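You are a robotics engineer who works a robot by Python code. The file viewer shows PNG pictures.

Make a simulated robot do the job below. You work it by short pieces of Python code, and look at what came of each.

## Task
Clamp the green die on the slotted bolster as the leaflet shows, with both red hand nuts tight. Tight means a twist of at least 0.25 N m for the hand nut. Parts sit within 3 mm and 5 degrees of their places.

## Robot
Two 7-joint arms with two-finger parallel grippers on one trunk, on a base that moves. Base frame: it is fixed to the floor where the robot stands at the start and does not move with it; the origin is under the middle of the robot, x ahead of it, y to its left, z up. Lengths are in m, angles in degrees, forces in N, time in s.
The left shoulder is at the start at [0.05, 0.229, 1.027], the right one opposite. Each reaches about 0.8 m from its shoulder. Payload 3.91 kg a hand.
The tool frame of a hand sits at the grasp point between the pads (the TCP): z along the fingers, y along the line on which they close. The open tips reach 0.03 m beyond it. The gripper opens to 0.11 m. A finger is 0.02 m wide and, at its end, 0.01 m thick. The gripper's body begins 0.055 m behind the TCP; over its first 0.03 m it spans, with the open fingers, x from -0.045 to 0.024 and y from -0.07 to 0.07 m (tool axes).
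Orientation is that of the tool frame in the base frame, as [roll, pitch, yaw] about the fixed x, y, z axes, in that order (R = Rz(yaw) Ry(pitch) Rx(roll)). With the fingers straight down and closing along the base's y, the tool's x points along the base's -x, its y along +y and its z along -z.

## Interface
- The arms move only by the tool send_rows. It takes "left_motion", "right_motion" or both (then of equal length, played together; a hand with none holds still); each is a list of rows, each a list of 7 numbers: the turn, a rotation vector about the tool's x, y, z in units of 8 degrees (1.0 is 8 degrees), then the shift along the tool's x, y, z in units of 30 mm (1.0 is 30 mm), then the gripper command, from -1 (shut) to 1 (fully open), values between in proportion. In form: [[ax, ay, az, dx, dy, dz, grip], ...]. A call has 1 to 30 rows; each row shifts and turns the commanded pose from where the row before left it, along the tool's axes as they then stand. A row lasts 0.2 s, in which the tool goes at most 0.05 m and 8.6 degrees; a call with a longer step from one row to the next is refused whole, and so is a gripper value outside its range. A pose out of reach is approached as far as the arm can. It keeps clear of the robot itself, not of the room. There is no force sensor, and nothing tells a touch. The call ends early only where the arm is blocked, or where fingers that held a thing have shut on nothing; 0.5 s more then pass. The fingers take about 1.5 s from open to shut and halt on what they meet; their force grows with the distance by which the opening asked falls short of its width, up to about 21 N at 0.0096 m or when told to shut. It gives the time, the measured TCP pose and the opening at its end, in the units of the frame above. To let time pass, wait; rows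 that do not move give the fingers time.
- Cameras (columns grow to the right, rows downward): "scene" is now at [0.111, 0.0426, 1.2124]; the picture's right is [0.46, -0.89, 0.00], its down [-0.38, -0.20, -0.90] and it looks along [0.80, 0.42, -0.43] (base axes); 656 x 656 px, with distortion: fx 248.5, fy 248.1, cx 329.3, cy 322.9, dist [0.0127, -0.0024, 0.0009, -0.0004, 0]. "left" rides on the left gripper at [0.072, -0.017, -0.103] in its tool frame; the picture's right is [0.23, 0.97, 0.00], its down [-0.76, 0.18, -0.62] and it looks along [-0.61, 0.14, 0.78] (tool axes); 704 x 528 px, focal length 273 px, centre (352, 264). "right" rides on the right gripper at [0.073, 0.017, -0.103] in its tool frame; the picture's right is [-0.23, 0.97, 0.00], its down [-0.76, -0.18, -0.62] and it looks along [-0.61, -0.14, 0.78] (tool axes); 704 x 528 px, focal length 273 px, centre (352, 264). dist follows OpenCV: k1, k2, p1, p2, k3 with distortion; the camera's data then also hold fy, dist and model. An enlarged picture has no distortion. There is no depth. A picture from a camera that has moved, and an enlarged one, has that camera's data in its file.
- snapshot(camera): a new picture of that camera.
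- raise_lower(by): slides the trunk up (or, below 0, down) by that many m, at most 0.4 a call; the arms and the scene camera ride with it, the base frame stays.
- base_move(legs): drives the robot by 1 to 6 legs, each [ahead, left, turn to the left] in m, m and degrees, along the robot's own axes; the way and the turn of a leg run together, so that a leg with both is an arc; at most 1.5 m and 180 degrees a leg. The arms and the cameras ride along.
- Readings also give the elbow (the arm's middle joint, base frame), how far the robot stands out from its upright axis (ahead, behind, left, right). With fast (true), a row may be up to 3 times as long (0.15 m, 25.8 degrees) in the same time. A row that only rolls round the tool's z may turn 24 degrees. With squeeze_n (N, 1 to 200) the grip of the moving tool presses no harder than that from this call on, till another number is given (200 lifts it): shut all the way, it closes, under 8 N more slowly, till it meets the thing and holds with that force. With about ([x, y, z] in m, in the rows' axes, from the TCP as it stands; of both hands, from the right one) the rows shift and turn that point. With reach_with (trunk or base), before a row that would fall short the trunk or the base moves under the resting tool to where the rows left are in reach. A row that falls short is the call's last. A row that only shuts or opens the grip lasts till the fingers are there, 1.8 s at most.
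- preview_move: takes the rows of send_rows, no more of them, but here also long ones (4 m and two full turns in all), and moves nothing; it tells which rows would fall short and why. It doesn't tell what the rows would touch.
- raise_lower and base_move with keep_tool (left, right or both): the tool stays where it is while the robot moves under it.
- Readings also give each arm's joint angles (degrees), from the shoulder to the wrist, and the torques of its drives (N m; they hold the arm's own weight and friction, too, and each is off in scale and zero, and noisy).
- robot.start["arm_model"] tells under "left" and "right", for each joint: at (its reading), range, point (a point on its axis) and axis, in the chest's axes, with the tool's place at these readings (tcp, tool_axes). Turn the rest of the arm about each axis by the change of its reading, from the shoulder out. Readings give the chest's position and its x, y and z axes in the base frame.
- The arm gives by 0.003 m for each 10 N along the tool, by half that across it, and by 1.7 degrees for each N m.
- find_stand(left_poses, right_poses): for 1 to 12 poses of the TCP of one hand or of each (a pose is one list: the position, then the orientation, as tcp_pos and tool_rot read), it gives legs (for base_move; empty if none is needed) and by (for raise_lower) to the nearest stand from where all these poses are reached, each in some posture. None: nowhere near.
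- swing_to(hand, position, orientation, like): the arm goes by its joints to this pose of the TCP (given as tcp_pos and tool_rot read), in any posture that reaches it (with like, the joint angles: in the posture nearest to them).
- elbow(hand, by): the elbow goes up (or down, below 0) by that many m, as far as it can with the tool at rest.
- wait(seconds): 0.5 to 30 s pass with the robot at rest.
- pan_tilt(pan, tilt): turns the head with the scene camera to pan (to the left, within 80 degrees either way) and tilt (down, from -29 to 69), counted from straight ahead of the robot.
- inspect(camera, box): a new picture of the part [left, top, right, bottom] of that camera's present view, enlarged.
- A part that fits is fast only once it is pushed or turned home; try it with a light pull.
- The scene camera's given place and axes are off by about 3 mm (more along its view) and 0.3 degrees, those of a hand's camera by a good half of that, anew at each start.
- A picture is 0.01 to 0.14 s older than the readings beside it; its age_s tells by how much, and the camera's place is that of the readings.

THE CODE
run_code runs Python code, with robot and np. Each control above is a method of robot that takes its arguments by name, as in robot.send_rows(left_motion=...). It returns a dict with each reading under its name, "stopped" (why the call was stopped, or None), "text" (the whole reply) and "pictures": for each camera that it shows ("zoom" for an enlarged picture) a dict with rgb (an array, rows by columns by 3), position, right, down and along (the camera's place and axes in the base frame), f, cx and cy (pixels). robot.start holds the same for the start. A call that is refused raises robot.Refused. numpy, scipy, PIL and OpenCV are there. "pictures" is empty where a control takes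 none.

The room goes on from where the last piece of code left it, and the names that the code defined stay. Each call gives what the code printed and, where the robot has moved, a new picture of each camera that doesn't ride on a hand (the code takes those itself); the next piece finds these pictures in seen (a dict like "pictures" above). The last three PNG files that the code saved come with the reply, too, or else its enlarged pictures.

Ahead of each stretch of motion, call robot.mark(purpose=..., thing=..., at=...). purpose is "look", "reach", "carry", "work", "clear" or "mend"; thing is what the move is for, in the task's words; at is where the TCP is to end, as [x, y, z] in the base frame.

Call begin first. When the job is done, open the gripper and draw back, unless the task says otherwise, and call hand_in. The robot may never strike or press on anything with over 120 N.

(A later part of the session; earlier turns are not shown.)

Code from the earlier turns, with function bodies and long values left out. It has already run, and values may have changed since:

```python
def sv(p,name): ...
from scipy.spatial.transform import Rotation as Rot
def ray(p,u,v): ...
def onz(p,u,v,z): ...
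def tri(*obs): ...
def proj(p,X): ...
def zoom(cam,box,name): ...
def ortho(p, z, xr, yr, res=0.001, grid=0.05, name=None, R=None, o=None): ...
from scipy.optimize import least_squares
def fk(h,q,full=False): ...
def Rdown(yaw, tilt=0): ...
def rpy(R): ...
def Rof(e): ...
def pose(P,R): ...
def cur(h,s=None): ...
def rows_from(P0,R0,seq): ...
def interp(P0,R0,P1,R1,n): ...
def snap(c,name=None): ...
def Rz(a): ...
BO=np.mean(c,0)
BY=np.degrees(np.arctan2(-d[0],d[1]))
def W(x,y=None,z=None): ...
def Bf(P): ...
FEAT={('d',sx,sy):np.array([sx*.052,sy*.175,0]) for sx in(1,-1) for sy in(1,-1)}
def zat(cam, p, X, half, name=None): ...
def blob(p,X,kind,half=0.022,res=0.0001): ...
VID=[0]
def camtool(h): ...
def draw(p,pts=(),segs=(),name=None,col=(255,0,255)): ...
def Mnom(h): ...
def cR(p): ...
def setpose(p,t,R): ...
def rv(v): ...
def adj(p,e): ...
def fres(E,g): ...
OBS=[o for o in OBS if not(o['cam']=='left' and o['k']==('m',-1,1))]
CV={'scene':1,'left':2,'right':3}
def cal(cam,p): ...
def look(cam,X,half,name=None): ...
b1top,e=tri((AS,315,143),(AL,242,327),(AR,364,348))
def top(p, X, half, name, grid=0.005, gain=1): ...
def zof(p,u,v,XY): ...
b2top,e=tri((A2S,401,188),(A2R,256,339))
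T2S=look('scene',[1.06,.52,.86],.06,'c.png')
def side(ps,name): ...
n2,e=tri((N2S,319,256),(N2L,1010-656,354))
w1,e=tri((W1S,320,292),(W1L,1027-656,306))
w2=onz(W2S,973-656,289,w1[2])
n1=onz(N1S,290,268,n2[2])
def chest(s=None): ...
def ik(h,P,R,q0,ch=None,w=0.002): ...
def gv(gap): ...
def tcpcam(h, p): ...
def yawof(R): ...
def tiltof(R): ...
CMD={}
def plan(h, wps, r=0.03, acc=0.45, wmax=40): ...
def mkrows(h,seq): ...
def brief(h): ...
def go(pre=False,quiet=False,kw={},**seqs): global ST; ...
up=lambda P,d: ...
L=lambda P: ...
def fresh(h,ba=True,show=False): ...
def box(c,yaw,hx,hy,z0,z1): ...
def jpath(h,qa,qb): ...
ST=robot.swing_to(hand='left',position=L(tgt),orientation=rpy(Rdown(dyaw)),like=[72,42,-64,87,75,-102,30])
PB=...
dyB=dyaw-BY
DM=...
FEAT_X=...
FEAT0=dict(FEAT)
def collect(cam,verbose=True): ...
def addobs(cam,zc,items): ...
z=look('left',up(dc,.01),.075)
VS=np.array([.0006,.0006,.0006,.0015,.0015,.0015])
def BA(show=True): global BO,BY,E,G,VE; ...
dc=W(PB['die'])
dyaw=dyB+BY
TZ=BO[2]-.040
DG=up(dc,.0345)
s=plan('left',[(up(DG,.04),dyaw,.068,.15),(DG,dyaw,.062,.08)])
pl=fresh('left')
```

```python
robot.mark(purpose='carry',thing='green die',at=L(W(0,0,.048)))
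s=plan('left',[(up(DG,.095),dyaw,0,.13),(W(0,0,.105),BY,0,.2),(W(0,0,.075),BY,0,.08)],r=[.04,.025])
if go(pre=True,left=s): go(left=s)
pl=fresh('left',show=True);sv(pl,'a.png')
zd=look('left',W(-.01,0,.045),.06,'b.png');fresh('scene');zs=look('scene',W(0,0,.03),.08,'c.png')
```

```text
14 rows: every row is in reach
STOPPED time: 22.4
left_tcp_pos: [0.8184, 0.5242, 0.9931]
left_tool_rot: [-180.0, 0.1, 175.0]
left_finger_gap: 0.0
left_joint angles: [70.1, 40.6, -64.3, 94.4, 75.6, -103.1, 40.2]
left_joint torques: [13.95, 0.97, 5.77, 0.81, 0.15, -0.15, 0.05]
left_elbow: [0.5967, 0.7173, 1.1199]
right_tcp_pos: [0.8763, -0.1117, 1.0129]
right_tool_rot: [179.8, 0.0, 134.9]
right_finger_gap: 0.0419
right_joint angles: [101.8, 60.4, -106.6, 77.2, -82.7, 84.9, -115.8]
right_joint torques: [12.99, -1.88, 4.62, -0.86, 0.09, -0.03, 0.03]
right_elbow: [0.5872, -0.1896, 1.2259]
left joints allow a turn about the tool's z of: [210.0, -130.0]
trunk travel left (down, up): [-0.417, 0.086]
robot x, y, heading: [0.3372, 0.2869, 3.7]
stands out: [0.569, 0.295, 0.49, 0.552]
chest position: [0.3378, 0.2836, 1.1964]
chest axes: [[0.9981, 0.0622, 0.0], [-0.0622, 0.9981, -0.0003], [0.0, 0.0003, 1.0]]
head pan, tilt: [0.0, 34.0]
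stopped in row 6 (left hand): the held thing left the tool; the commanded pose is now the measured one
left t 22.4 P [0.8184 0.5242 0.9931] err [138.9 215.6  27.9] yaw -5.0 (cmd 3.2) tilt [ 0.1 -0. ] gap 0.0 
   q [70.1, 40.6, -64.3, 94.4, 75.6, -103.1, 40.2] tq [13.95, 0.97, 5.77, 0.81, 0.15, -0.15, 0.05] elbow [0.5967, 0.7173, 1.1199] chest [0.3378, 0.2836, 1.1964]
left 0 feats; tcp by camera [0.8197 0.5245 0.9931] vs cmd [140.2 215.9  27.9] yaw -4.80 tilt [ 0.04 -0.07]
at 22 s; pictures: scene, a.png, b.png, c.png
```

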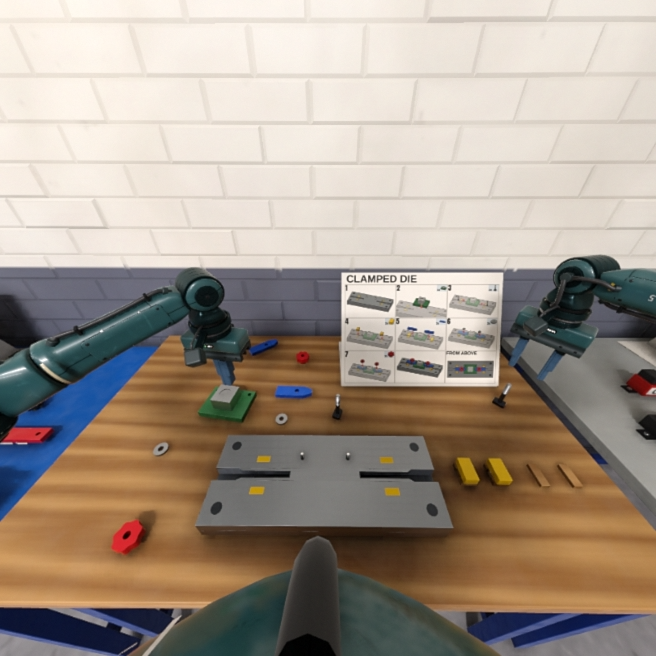

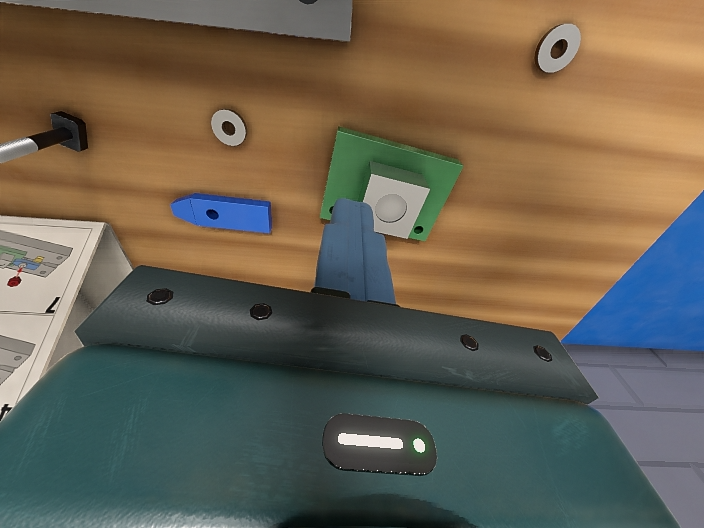

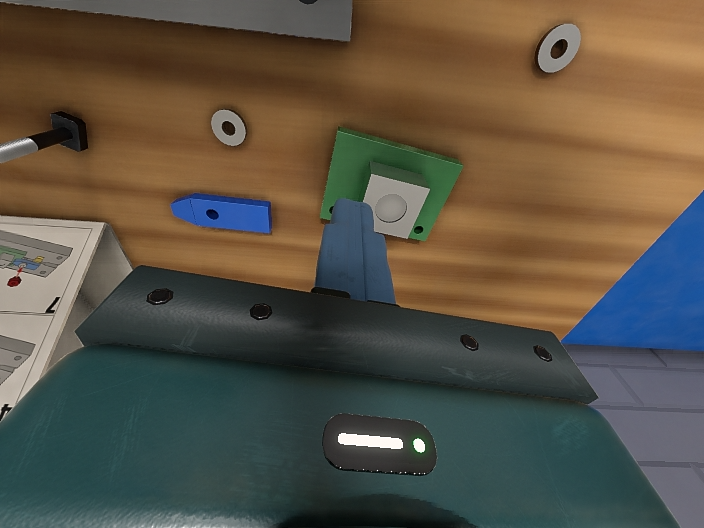

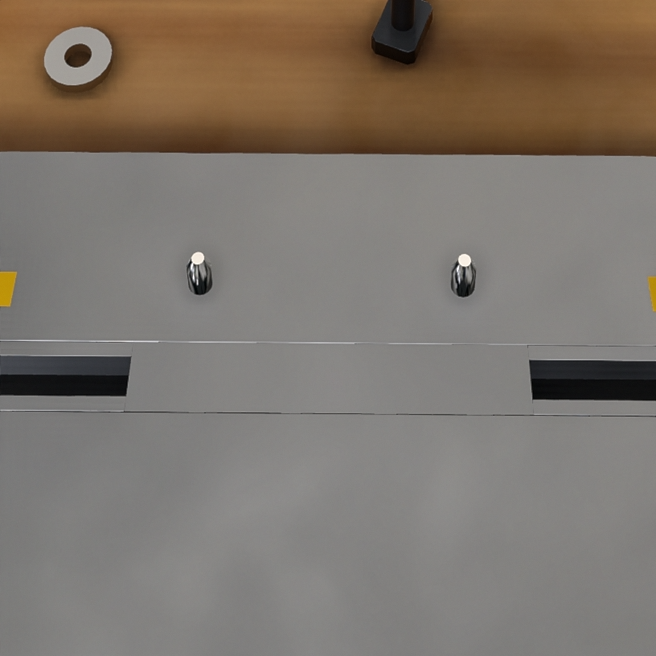

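```python
def resync(h):
    P,R=tcpcam(h,adj(snap(h),E[h]));P2,R2_=cur(h);Rm=Rot.from_matrix([R,R2_]).mean().as_matrix();y=yawof(Rm)
    y+=360*np.round((CMD[h]['yaw']-y)/360)
    CMD[h]=dict(P=(P+P2)/2,R=Rm,yaw=y,gap=CMD[h]['gap'])
resync('left');print(CMD)
dseg=box(dc,dyaw,.04,.055,dc[2]-.015,dc[2])+box(dc,dyaw,.024,.024,dc[2],dc[2]+.03)
zs=look('scene',dc,.08);draw(zs,segs=dseg,name='a.png')
zl=look('left',dc,.075);draw(zl,segs=dseg,name='b.png');sv(zl,'c.png')
```

```text
{'left': {'P': array([0.8191, 0.5244, 0.9931]), 'R': array([[-0.9963,  0.0854,  0.0012],
       [ 0.0854,  0.9963, -0.0007],
       [-0.0012, -0.0006, -1.    ]]), 'yaw': np.float64(-4.901803364283341), 'gap': np.float64(0.0)}, 'right': {'P': array([ 0.8746, -0.1113,  1.0126]), 'R': array([[-0.7068,  0.7074,  0.    ],
       [ 0.7074,  0.7068,  0.    ],
       [ 0.    ,  0.    , -1.    ]]), 'yaw': np.float64(-45.026500652499365), 'gap': 0.0419}}
at 22 s; pictures: a.png, b.png, c.png
```

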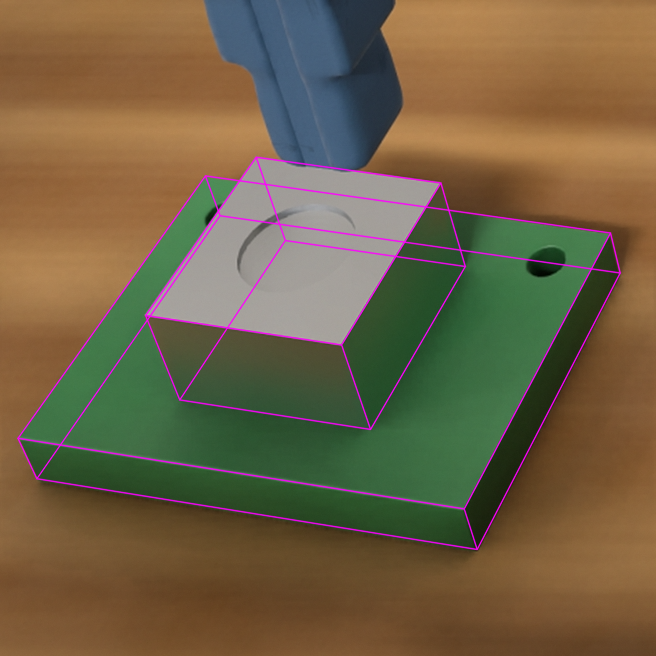

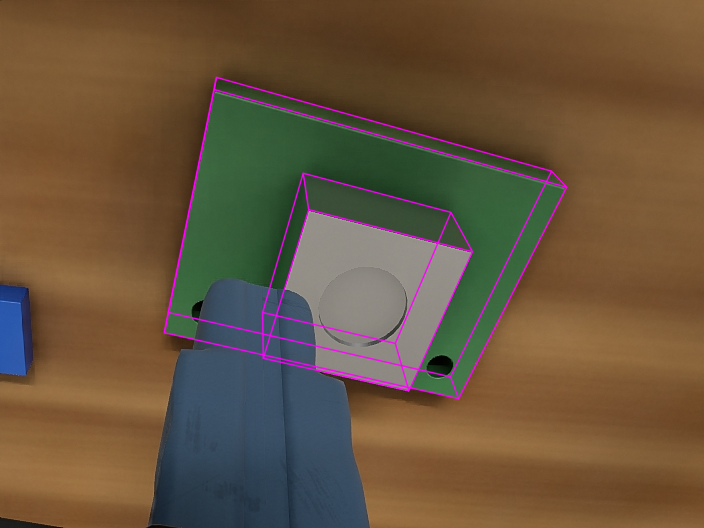

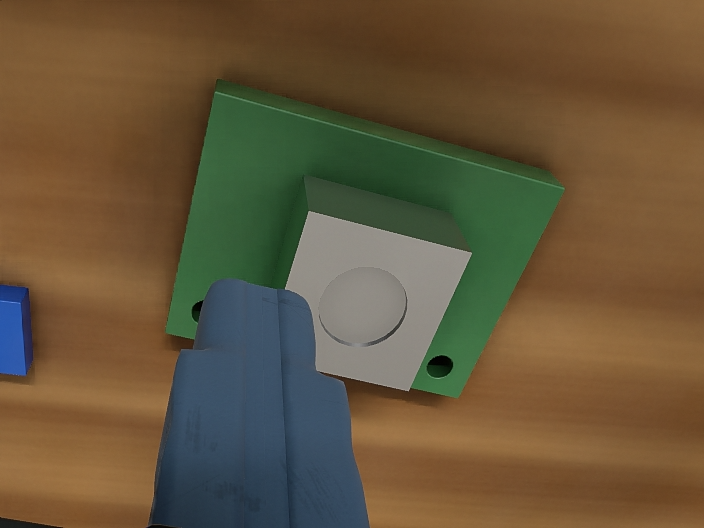

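```python
robot.mark(purpose='mend',thing='green die',at=L(DG))
DG=up(dc,.034)
s=plan('left',[(up(DG,.055),dyaw,.062,.07),(DG,dyaw,.062,.08)],r=.02)
go(left=s);tq0=np.array(ST['left_joint torques'])
pl=fresh('left')
go(left=[(DG,dyaw,0)]*4);tq1=np.array(ST['left_joint torques'])
pl=fresh('left');zA=zoom('left',[240,90,490,290],'a.png')
```

```text
left t 24.6 P [0.8449 0.5586 0.8997] err [ 0.2 -2.4  0.5] yaw -5.9 (cmd -6.1) tilt [-0.2 -0.1] gap 0.0623 
   q [62.6, 40.1, -67.0, 82.8, 69.2, -91.9, 28.7] tq [12.81, 2.76, 5.89, 1.65, -0.04, -0.01, 0.12] elbow [0.5881, 0.7154, 1.0881] chest [0.3379, 0.2833, 1.1964]
left 0 feats; tcp by camera [0.8443 0.5583 0.9013] vs cmd [-0.3 -2.7  2. ] yaw -5.91 tilt [-0.08 -0.15]
left t 25.9 P [0.8446 0.5606 0.9006] err [-0.1 -0.4  1.4] yaw -5.9 (cmd -6.1) tilt [-0.2  0. ] gap 0.0478 
   q [62.6, 40.2, -67.0, 82.7, 69.1, -91.9, 28.6] tq [13.26, 0.18, 6.11, 2.43, 0.66, 0.42, 0.12] elbow [0.5881, 0.7154, 1.0881] chest [0.3377, 0.2837, 1.1964]
left 0 feats; tcp by camera [0.8444 0.5612 0.9003] vs cmd [-0.2  0.2  1.1] yaw -5.95 tilt [-0.14  0.06]
at 26 s; pictures: scene, a.png
```

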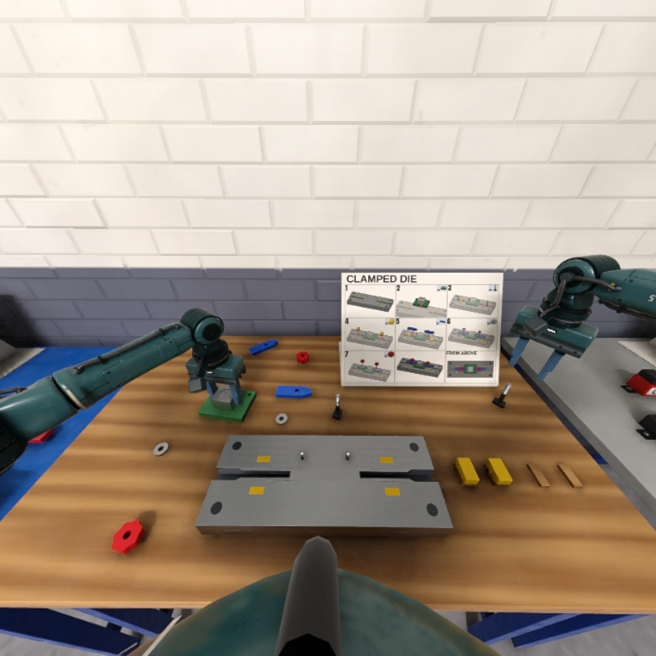

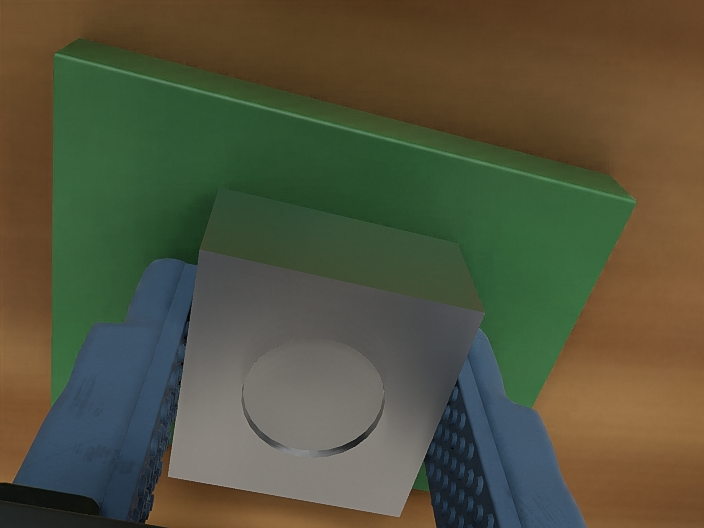

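```python
def wrench(h,dtq):
    q=np.array(ST[h+'_joint angles']);o,C=chest();J=np.zeros((6,7));P,R=fk(h,q)
    for i in range(7):
        d=np.zeros(7);d[i]=0.01;P1,R1=fk(h,q+d);J[:3,i]=C@(P1-P)/np.radians(.01);J[3:,i]=C@Rot.from_matrix(R1@R.T).as_rotvec()/np.radians(.01)
    w=1/np.array([.6,.6,.4,.4,.1,.1,.1])
    return np.linalg.lstsq((J[:3].T)*w[:,None],np.array(dtq)*w,rcond=None)[0]
robot.mark(purpose='carry',thing='green die',at=L(W(0,0,.048)))
go(left=plan('left',[(up(DG,.008),dyaw,0,.008)]))
print(wrench('left',tq1-tq0),wrench('left',np.array(ST['left_joint torques'])-tq0))
pl=fresh('left');zB=zoom('left',[240,90,490,290],'a.png')
zs=look('scene',dc,.08);draw(zs,segs=dseg,name='b.png')
```

```text
left t 27.2 P [0.8433 0.5601 0.9007] err [-1.4 -0.9 -6.5] yaw -5.9 (cmd -6.1) tilt [-0.4  0. ] gap 0.0479 
   q [62.6, 40.2, -67.0, 83.1, 69.2, -92.1, 28.8] tq [21.43, 1.71, 10.18, 3.56, 0.17, -0.19, 0.1] elbow [0.5862, 0.7157, 1.0868] chest [0.34, 0.2839, 1.1969]
[-0.1116 -4.2151  0.603 ] [-1.174  -0.6013 17.2185]
left 0 feats; tcp by camera [0.8451 0.5607 0.8993] vs cmd [ 0.4 -0.2 -7.9] yaw -5.87 tilt [-0.31  0.06]
at 27 s; pictures: scene, a.png, b.png
```

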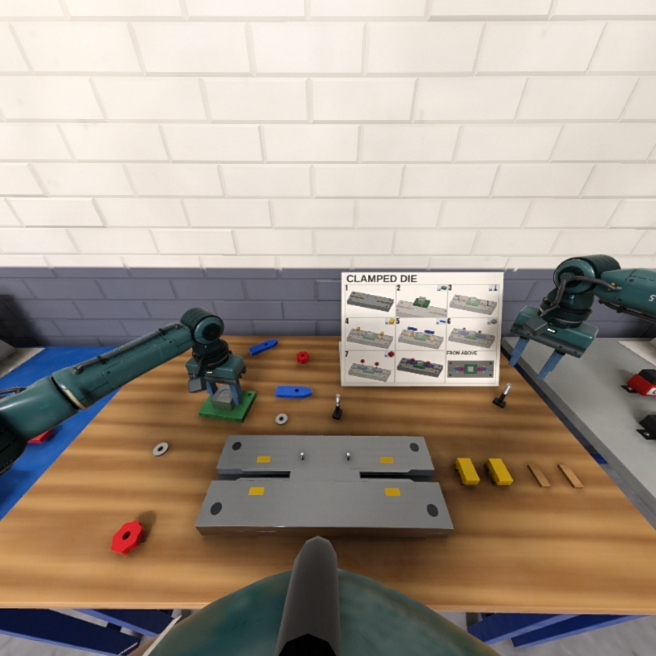

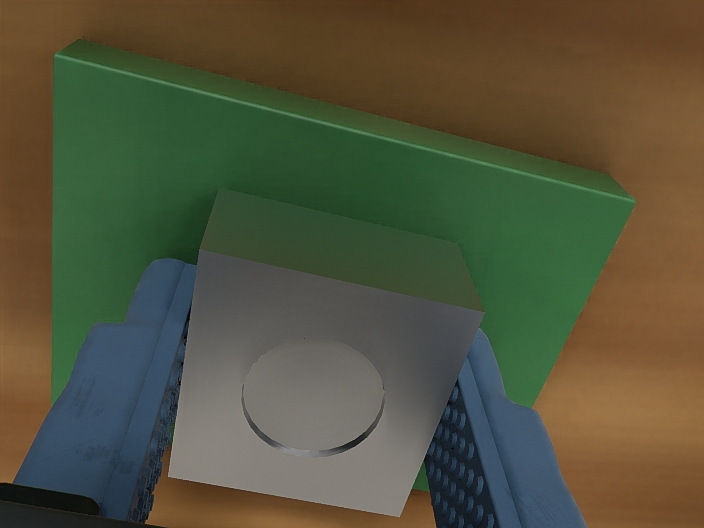

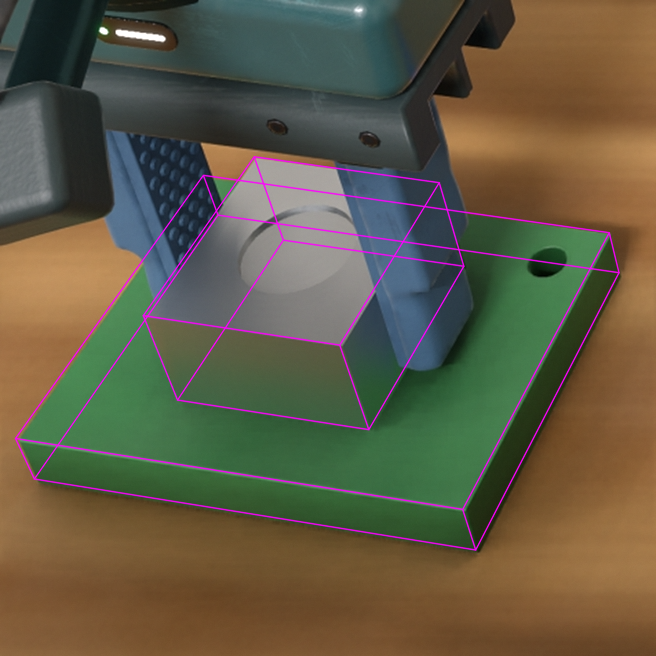

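```python
go(left=plan('left',[(up(DG,.022),dyaw,0,.012)],acc=.02))
print(wrench('left',np.array(ST['left_joint torques'])-tq0))
pl=fresh('left');zB=zoom('left',[240,90,490,290],'a.png')
zs=look('scene',dc,.08);draw(zs,segs=dseg,name='b.png')
```

```text
left t 30.4 P [0.8446 0.5596 0.9223] err [-0.1 -1.4  1.1] yaw -5.9 (cmd -6.1) tilt [-0.4  0. ] gap 0.048 
   q [64.3, 40.6, -65.9, 84.3, 70.2, -94.7, 29.4] tq [21.16, 2.8, 10.6, 3.46, 0.08, -0.1, 0.09] elbow [0.5923, 0.7184, 1.0988] chest [0.34, 0.2838, 1.1971]
[-0.6239 -0.2046 17.216 ]
left 0 feats; tcp by camera [0.8445 0.56   0.9208] vs cmd [-0.1 -1.  -0.4] yaw -5.93 tilt [-0.23 -0.01]
at 30 s; pictures: scene, a.png, b.png
```

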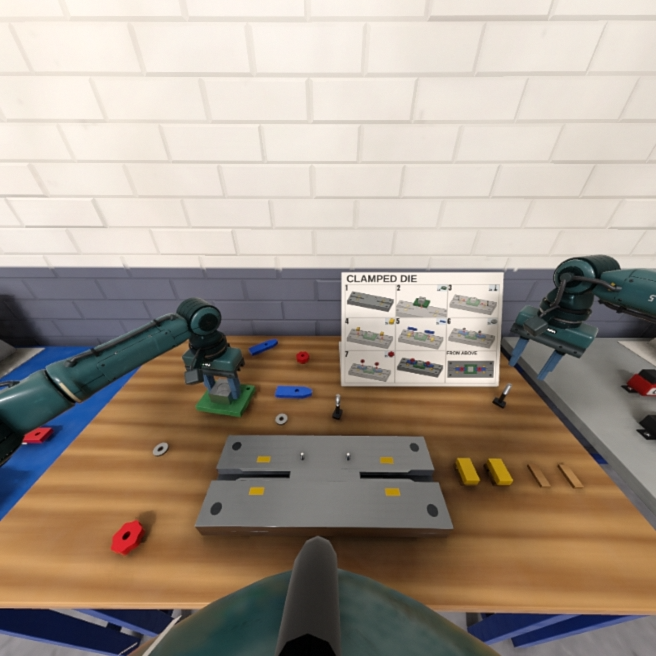

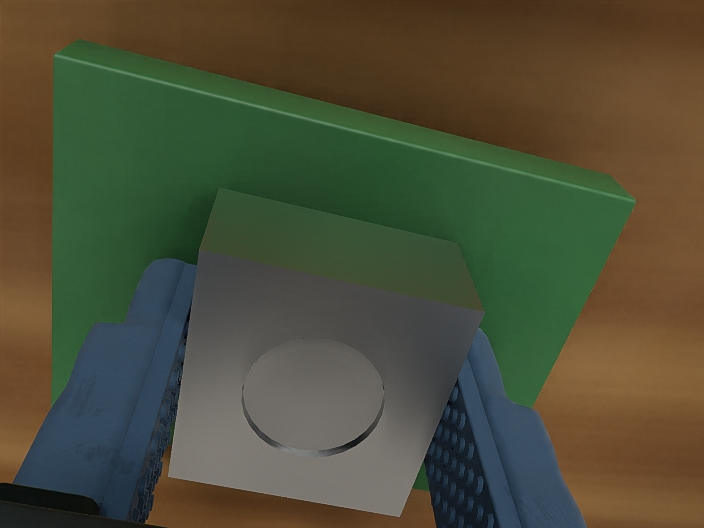

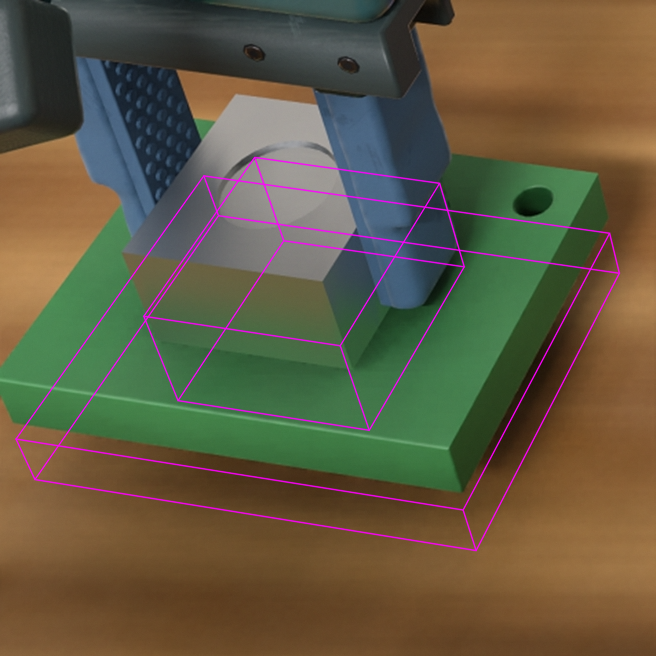

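```python
tg=W(0,0,.0735);d=tg-DG;d[2]=0;d/=np.linalg.norm(d)
s=plan('left',[(up(DG,.066)+.035*d,dyaw+1,0,.05),(tg,BY,0,.11)],r=.03,acc=.09);print(len(s))
if len(s)<=30 and go(pre=True,left=s):
    go(left=s)
    pl=fresh('left',show=True);sv(pl,'a.png')
    zB=cal('left',zoom('left',[240,90,490,290],'b.png'));fresh('scene');zs=look('scene',W(0,0,.03),.08,'c.png')
```

```text
24
24 rows: every row is in reach
left t 35.5 P [0.6801 0.3091 0.9658] err [0.6 0.5 2.1] yaw 3.0 (cmd 3.2) tilt [-0.2  0.1] gap 0.048 
   q [72.3, 17.0, -80.5, 113.0, 76.0, -100.3, 92.8] tq [16.62, -1.69, 10.61, 2.21, 0.09, -0.14, 0.15] elbow [0.6615, 0.6035, 1.1085] chest [0.3397, 0.2842, 1.1968]
B [0.6801 0.3084 0.8897] 3.215 sd [0.6453 0.4225 0.9514 1.2161]
{'scene': array([ 4.9, -0.6,  2.6,  2.5, -0.9, -0.4]), 'left': array([ 0.8,  1.4, -1.5, -3.2, -0. ,  1.1]), 'right': array([ 0.3, -2.4, -1.5, -1.1, -0.6,  1.8])} [ 0.0097  0.0559  0.0297  0.0231 -0.0641  0.0463  0.0253]
res 1.6 0.32 fing 1.3
[[-0.1 -0.4  1.4 -0.7 -0.1  0.4]
 [ 0.2  0.3 -0.4 -0.4  0.6 -0.2]
 [ 0.  -0.   0.   0.1 -0.  -0. ]
 [ 0.3  0.2 -0.8  0.2 -0.1  0.9]]
left 7 feats; tcp by camera [0.6796 0.3086 0.9656] vs cmd [0.1 0.  1.9] yaw 3.05 tilt [-0.23  0.12]
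at 36 s; pictures: scene, a.png, b.png, c.png
```

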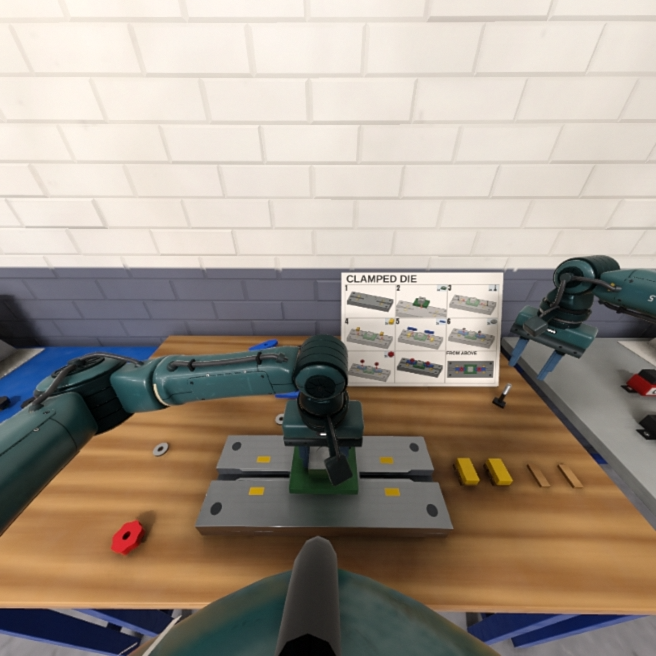

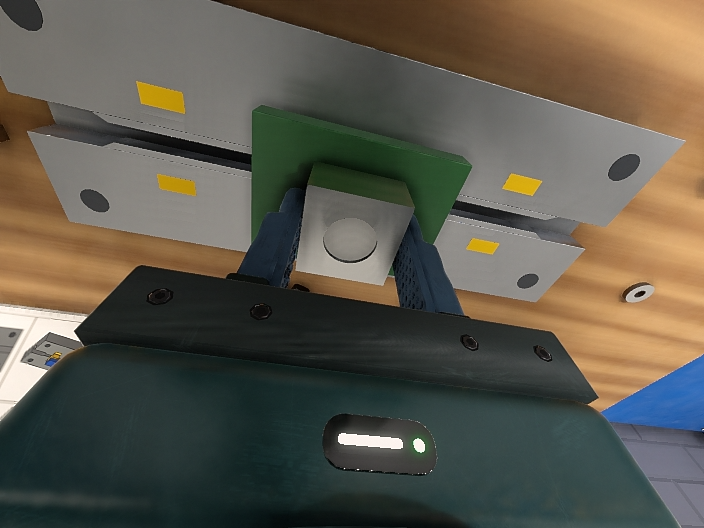

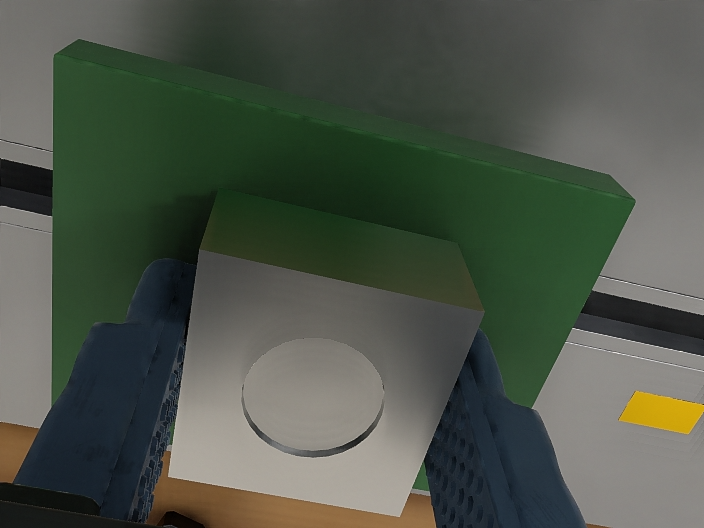

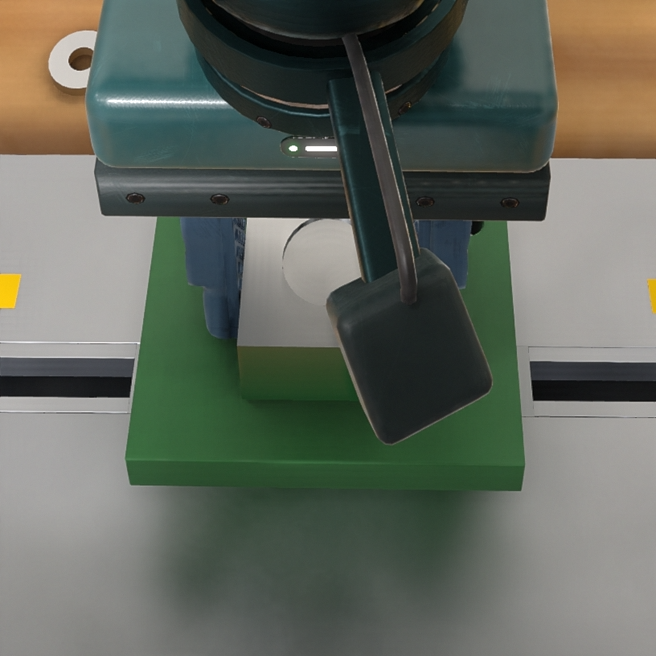

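```python
def fitpose(obs,P0,yaw0,flat=False):
    def f(x):
        R=Rz(yaw0)@rv(x[3:]*([0,0,1] if flat else 1));return np.concatenate([(proj(p,x[:3]+R@np.array(m))-uv)/p['f']*1000 for p,m,uv in obs]+[x[3:]*.01])
    s=least_squares(f,np.r_[P0,0,0,0],x_scale=.001);return s.x[:3],yaw0+np.degrees(s.x[5]),np.degrees(s.x[3:5]),np.abs(s.fun).max()
DM.update(bFR=(-.04,-.055,-.015),bFL=(-.04,.055,-.015))
ob=[(zB,DM[k],uv) for k,uv in dict(tFR=(199,250),tFL=(484,311),tBL=(400,516),tBR=(168,477),pFR=(53,55),pFL=(635,201),bFR=(80,39),bFL=(610,175)).items()]
ob+=[(zs,DM[k],uv) for k,uv in dict(bFL=(128,485),bFR=(522,490),pFL=(125,458),pFR=(524,464),tFL=(237,346)).items()]
P,y,t,e=fitpose(ob,W(0,0,.04),BY);print(Bf(P)*1000,y-BY,t,e)
dieP,dieY=P,y
```

```text
[-0.4194  0.2975 40.6797] -0.23973007111552347 [ 0.1315 -0.1795] 4.328023172232273
at 36 s; pictures: none, as the robot has not moved
```

```python
c=CMD['left'];dl=W(0,0,.015)-dieP;yy=c['yaw']+BY-dieY
pA=c['P']+[dl[0],dl[1],-.008];pB=c['P']+dl+[0,0,-.0012]
go(left=plan('left',[(pA,yy,0,.02),(pB,yy,0,.012)],r=.004,acc=.04))
pl=fresh('left');zB=cal('left',zoom('left',[240,90,490,290],'b.png'));fresh('scene');zs=look('scene',W(0,0,.02),.08)
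dseg=box(BO,BY,.04,.055,BO[2],BO[2]+.015)+box(BO,BY,.024,.024,BO[2]+.015,BO[2]+.045)
draw(zs,segs=dseg,name='c.png');draw(zB,segs=dseg,name='b.png')
```

```text
left t 38.2 P [0.6801 0.3072 0.9412] err [ 0.2 -1.1  4.3] yaw 3.6 (cmd 3.4) tilt [-0.3 -0. ] gap 0.048 
   q [69.8, 17.1, -82.8, 111.8, 72.6, -98.0, 92.3] tq [13.92, -3.12, 9.07, 2.74, 0.31, 0.73, 0.02] elbow [0.6553, 0.6069, 1.0957] chest [0.3395, 0.2846, 1.1969]
left 7 feats; tcp by camera [0.6803 0.3076 0.9403] vs cmd [ 0.3 -0.7  3.5] yaw 3.67 tilt [-0.23 -0.02]
at 38 s; pictures: scene, c.png, b.png
```

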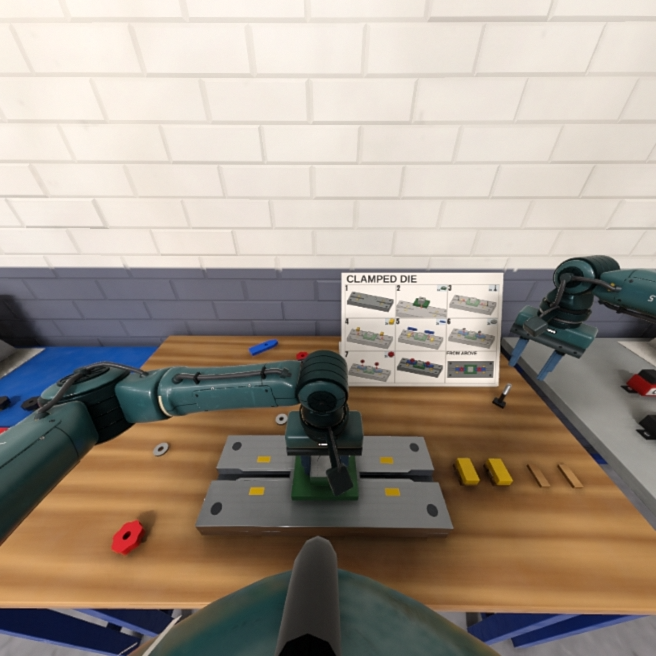

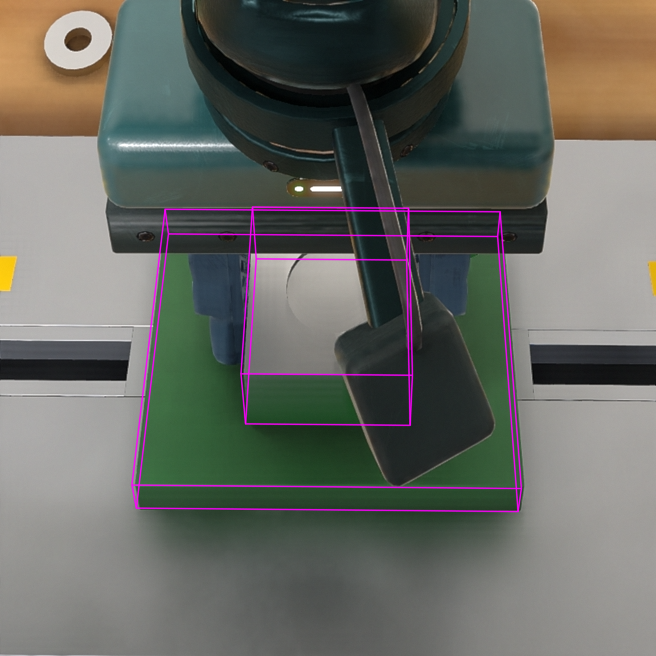

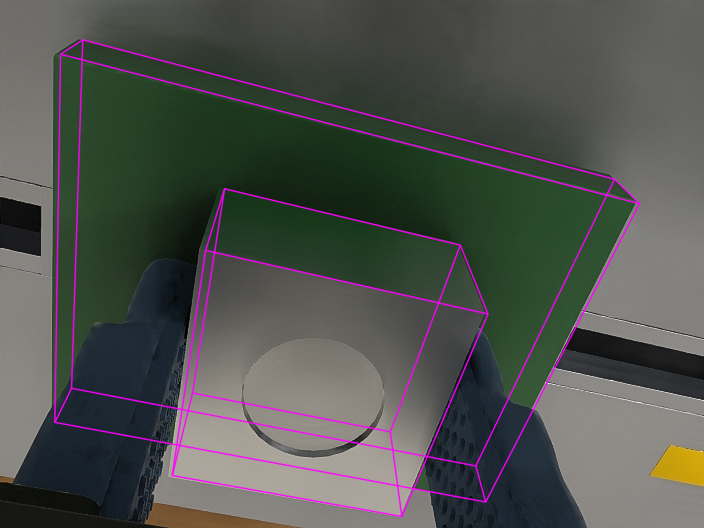

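```python
c=CMD['left'];P0=c['P'].copy();y0=c['yaw']
robot.mark(purpose='clear',thing='green die',at=L(up(P0,.055)))
go(left=[(P0,y0,.062)],quiet=True)
B1G=up(W(PB['b1']),.008);y1=72.0
robot.mark(purpose='reach',thing='T-bolt',at=L(B1G))
s=plan('left',[(up(P0,.062),y0,.062,.13),(up(B1G,.075),y1,.034,.24),(up(B1G,.038),y1,.034,.1)],r=[.02,.02])
if go(pre=True,left=s): go(left=s)
pl=fresh('left',show=True);sv(pl,'a.png');fresh('scene');zs=look('scene',W(0,0,.02),.08,'b.png');zl=look('left',up(B1G,-.035),.03,'c.png')
```

```text
15 rows: every row is in reach
left t 42.8 P [0.835  0.2908 0.9656] err [0.3 0.  0.8] yaw 71.9 (cmd 72.0) tilt [-0.3  0.3] gap 0.0335 
   q [77.9, 5.7, -79.7, 72.8, 75.9, -95.3, 133.8] tq [14.72, -0.32, 5.87, 1.04, -0.01, 0.07, 0.11] elbow [0.6802, 0.5442, 1.137] chest [0.3388, 0.283, 1.1958]
B [0.6803 0.3084 0.8899] 3.245 sd [0.4782 0.3546 0.8118 1.1197]
{'scene': array([ 5.2, -0.8,  2.6,  2.8, -1.5, -0.6]), 'left': array([ 0.7,  1.4, -1.7, -3. ,  0.5,  1. ]), 'right': array([ 0.3, -2.4, -1.7, -1.3, -0.5,  1.6])} [ 0.0097  0.056   0.0297  0.0231 -0.0642  0.0464  0.0253]
res 1.6 0.27 fing 1.4
[[ 0.1  0.   0.   0.1  0.  -0. ]
 [ 0.5 -0.5  0.1  0.6  0.4  0.6]
 [ 0.   0.  -0.   0.1 -0.  -0. ]
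 [ 0.1 -0.2 -0.3  0.3  0.7 -0.2]]
left 2 feats; tcp by camera [0.835  0.2913 0.9643] vs cmd [ 0.3  0.5 -0.4] yaw 71.96 tilt [-0.2   0.34]
at 43 s; pictures: scene, a.png, b.png, c.png
```

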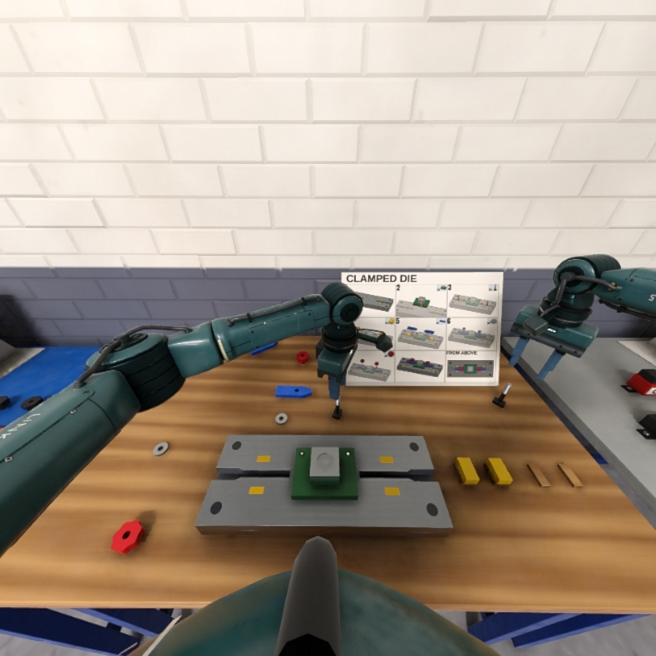

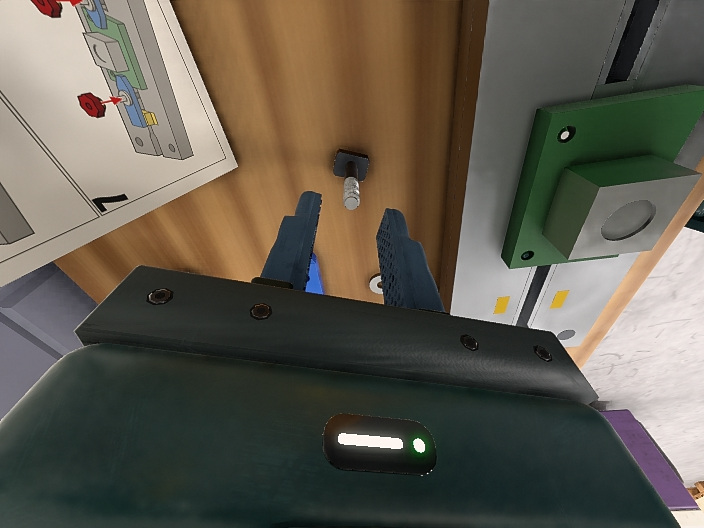

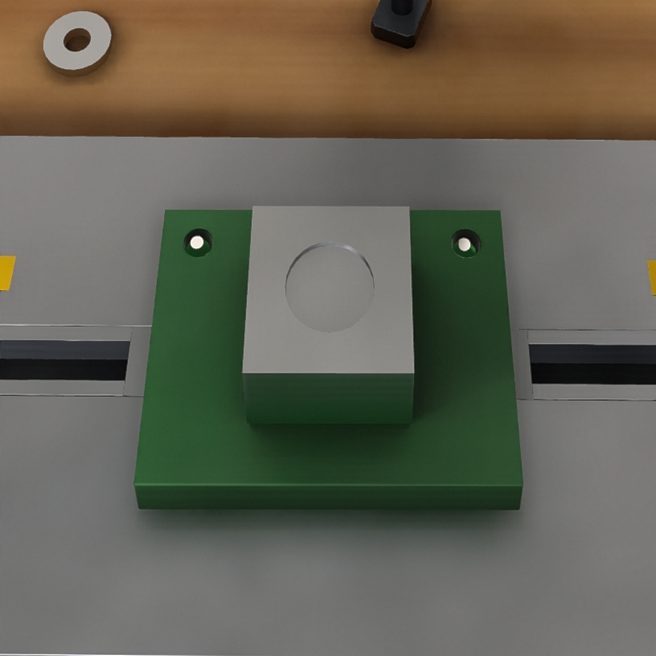

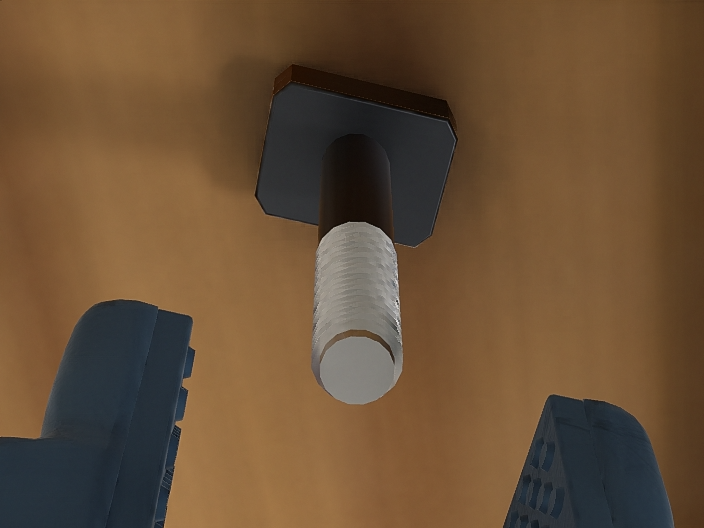

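```python
TZ=BO[2]-.040
HV=[(-9,-11),(-9,11),(-7,13),(7,13),(9,11),(9,-11),(7,-13),(-7,-13)]
px=[(293,82),(449,121),(457,139),(431,236),(414,247),(267,214),(255,196),(272,95)]
Q=np.array([onz(zl,*uv,TZ+.0085) for uv in px]);cq=Q.mean(0);print(cq,((Q-cq)@Rz(72)*1000).round(2))
print(zof(zl,293,65,Q[0])[2]-TZ,zof(zl,445,100,Q[1])[2]-TZ,zof(zl,357,370,cq),onz(zl,357,370,TZ+.069),W(PB['b1']))
def fit2d(Q,M):
    Q=np.array(Q)[:,:2];M=np.array(M,float)[:,:2];q=Q-Q.mean(0);m=M-M.mean(0)
    a=np.degrees(np.arctan2((m[:,0]*q[:,1]-m[:,1]*q[:,0]).sum(),(m*q).sum()));R=Rz(a)[:2,:2]
    return Q.mean(0)-R@M.mean(0),a,np.abs(q-m@R.T).max()
print(fit2d(Q,np.array(HV)/1000))
pr=fresh('right');zr=look('right',up(W(PB['b2']),-.03),.03,'b.png')
```

```text
[0.8343 0.2908 0.8584] [[ -9.33 -10.69   0.  ]
 [ -9.08  11.04   0.  ]
 [ -6.98  12.74   0.  ]
 [  7.07  12.75   0.  ]
 [  9.19  10.78   0.  ]
 [  9.17 -10.69   0.  ]
 [  7.01 -12.82   0.  ]
 [ -7.04 -13.11   0.  ]]
0.0010248987476346727 -0.000539259557013616 [0.8343 0.2908 0.9198] [0.8343 0.2913 0.9189] [0.8347 0.2909 0.9189]
(array([0.8343, 0.2908]), np.float64(71.84028337924022), np.float64(0.0003648231408634184))
right 0 feats; tcp by camera [ 0.8745 -0.1099  1.0136] vs cmd [-0.1  1.4  1.1] yaw -45.00 tilt [0.13 0.22]
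at 43 s; pictures: b.png
```

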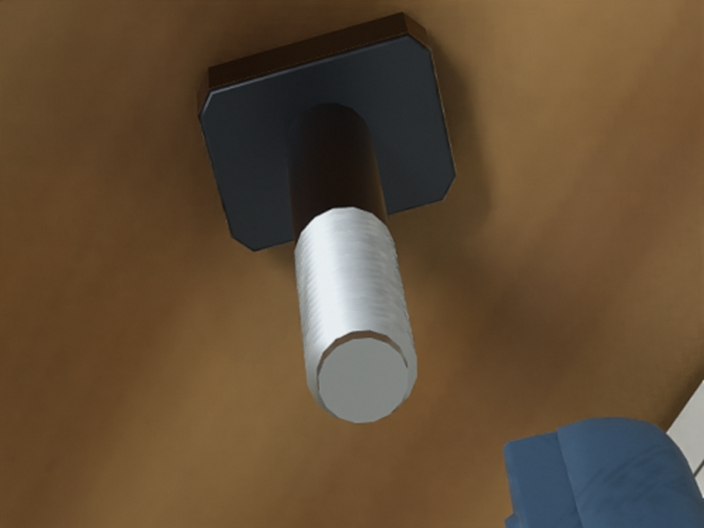

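```python
px=[(211,92),(408,35),(431,49),(456,177),(443,201),(254,251),(232,235),(200,117)]
Q2=np.array([onz(zr,*uv,TZ+.0085) for uv in px]);c2,y2,e=fit2d(Q2,np.array(HV)/1000);print(c2,y2,e,onz(zr,363,380,TZ+.0695),W(PB['b2']))
B1G=np.array([.8343,.2909,TZ+.0695+.008]);y1=71.85
B2G=np.r_[(c2+onz(zr,363,380,TZ+.0695)[:2])/2,TZ+.0695+.008]
def recenter(h,p):
    # make my record of the commanded place agree with where the camera says the hand is
    P,R=tcpcam(h,p);CMD[h]['P']=P
recenter('left',pl);recenter('right',pr)
sl=plan('left',[(up(B1G,.02),y1,.03,.05),(B1G,y1,.026,.04)])
sr=plan('right',[(up(B2G,.045),y2,.034,.1),(B2G,y2,.028,.07)],r=.015)
robot.mark(purpose='reach',thing='T-bolts',at=L(B1G))
if e<.001 and go(pre=True,left=sl,right=sr):
    go(left=sl,right=sr)
    pl=fresh('left');pr=fresh('right')
    zl=look('left',up(B1G,-.035),.03,'a.png');zr=look('right',up(B2G,-.035),.03,'b.png')
```

```text
[ 0.8926 -0.1099] -42.83148015514603 0.0002917246972703013 [ 0.8928 -0.1101  0.9194] [ 0.8941 -0.1107  0.9194]
7 rows: every row is in reach
left t 44.7 P [0.8327 0.2901 0.9295] err [-1.6 -0.8  2.1] yaw 71.9 (cmd 71.8) tilt [0.  0.1] gap 0.0264 
   q [74.4, 5.5, -81.3, 72.0, 73.0, -91.9, 133.4] tq [14.82, -0.75, 5.64, 1.21, 0.06, -0.05, 0.07] elbow [0.6744, 0.5464, 1.1154] chest [0.3388, 0.283, 1.1958]
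right t 44.7 P [ 0.8936 -0.1107  0.9267] err [ 0.9 -0.7 -0.7] yaw -42.8 (cmd -42.8) tilt [-0.   0.4] gap 0.0277 
   q [90.8, 55.4, -107.0, 68.9, -83.1, 74.8, -121.1] tq [13.51, 0.22, 4.38, -0.48, 0.09, -0.05, 0.07] elbow [0.612, -0.1747, 1.1924] chest [0.3388, 0.283, 1.1958]
left 1 feats; tcp by camera [0.8338 0.2901 0.9288] vs cmd [-0.5 -0.8  1.4] yaw 72.00 tilt [0.09 0.02]
right 0 feats; tcp by camera [ 0.8946 -0.1126  0.9276] vs cmd [ 1.9 -2.5  0.2] yaw -42.69 tilt [0.02 0.29]
at 45 s; pictures: scene, a.png, b.png
```

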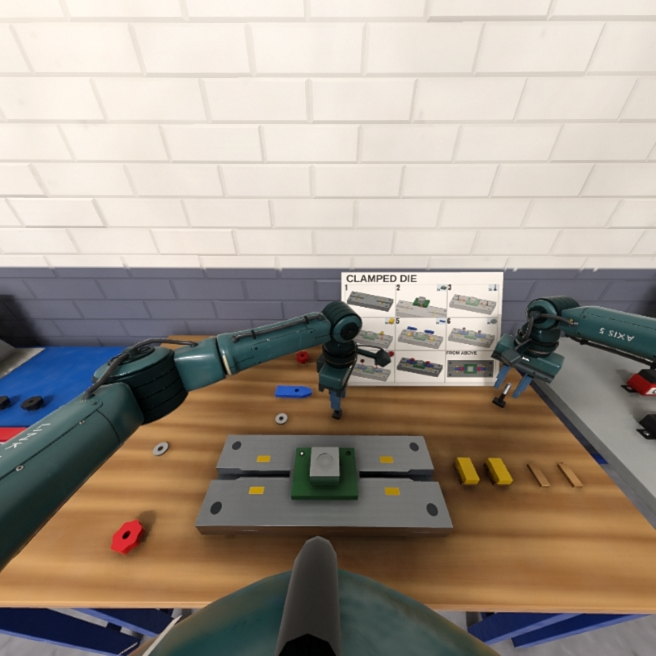

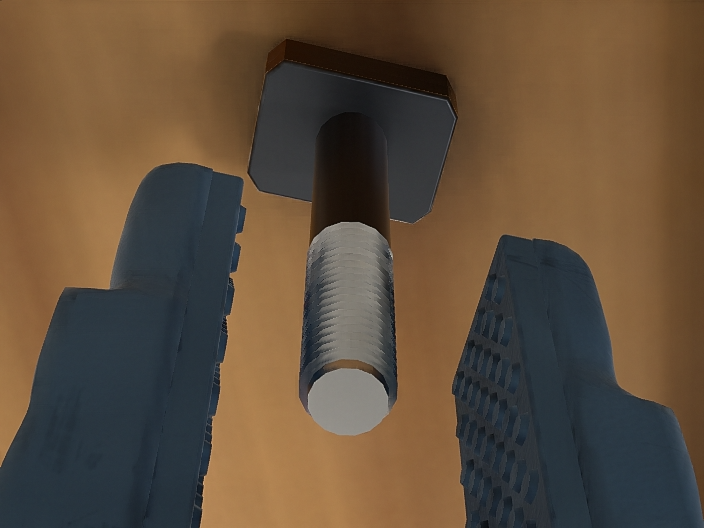

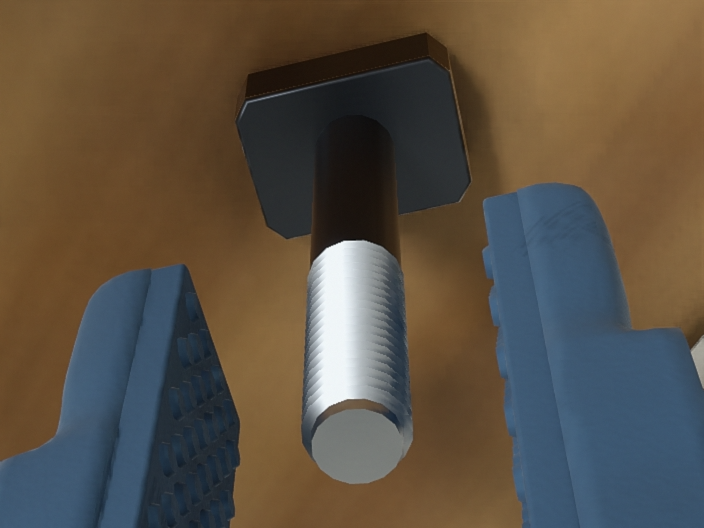

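```python
go(left=[(B1G,y1,0)]*2,right=[(B2G,y2,0)]*2)
def intool(h,p):
    t,R=Mnom(h);return adj(setpose(p,t,R),E[h])
def tlook(h,X,half,name=None):
    return intool(h,zat(h,intool(h,snap(h)),X,half,name))
zl=tlook('left',[0,0,.04],.03,'a.png');zr=tlook('right',[0,0,.04],.03,'b.png')
```

```text
left t 45.6 P [0.8327 0.2901 0.9295] err [-1.6 -0.8  2.1] yaw 71.9 (cmd 71.8) tilt [0.  0.1] gap 0.0086 
   q [74.4, 5.5, -81.3, 72.0, 73.0, -91.8, 133.4] tq [14.28, -0.82, 5.38, 1.24, 0.08, -0.05, 0.09] elbow [0.6744, 0.5464, 1.1154] chest [0.3388, 0.283, 1.1958]
right t 45.6 P [ 0.8935 -0.1104  0.9267] err [ 0.8 -0.4 -0.7] yaw -43.0 (cmd -42.8) tilt [-0.1  0.4] gap 0.0083 
   q [90.8, 55.4, -107.1, 69.0, -83.2, 74.8, -121.0] tq [13.59, -0.6, 4.29, -0.76, 0.21, -0.02, 0.03] elbow [0.612, -0.1747, 1.1924] chest [0.3388, 0.283, 1.1958]
at 46 s; pictures: scene, a.png, b.png
```

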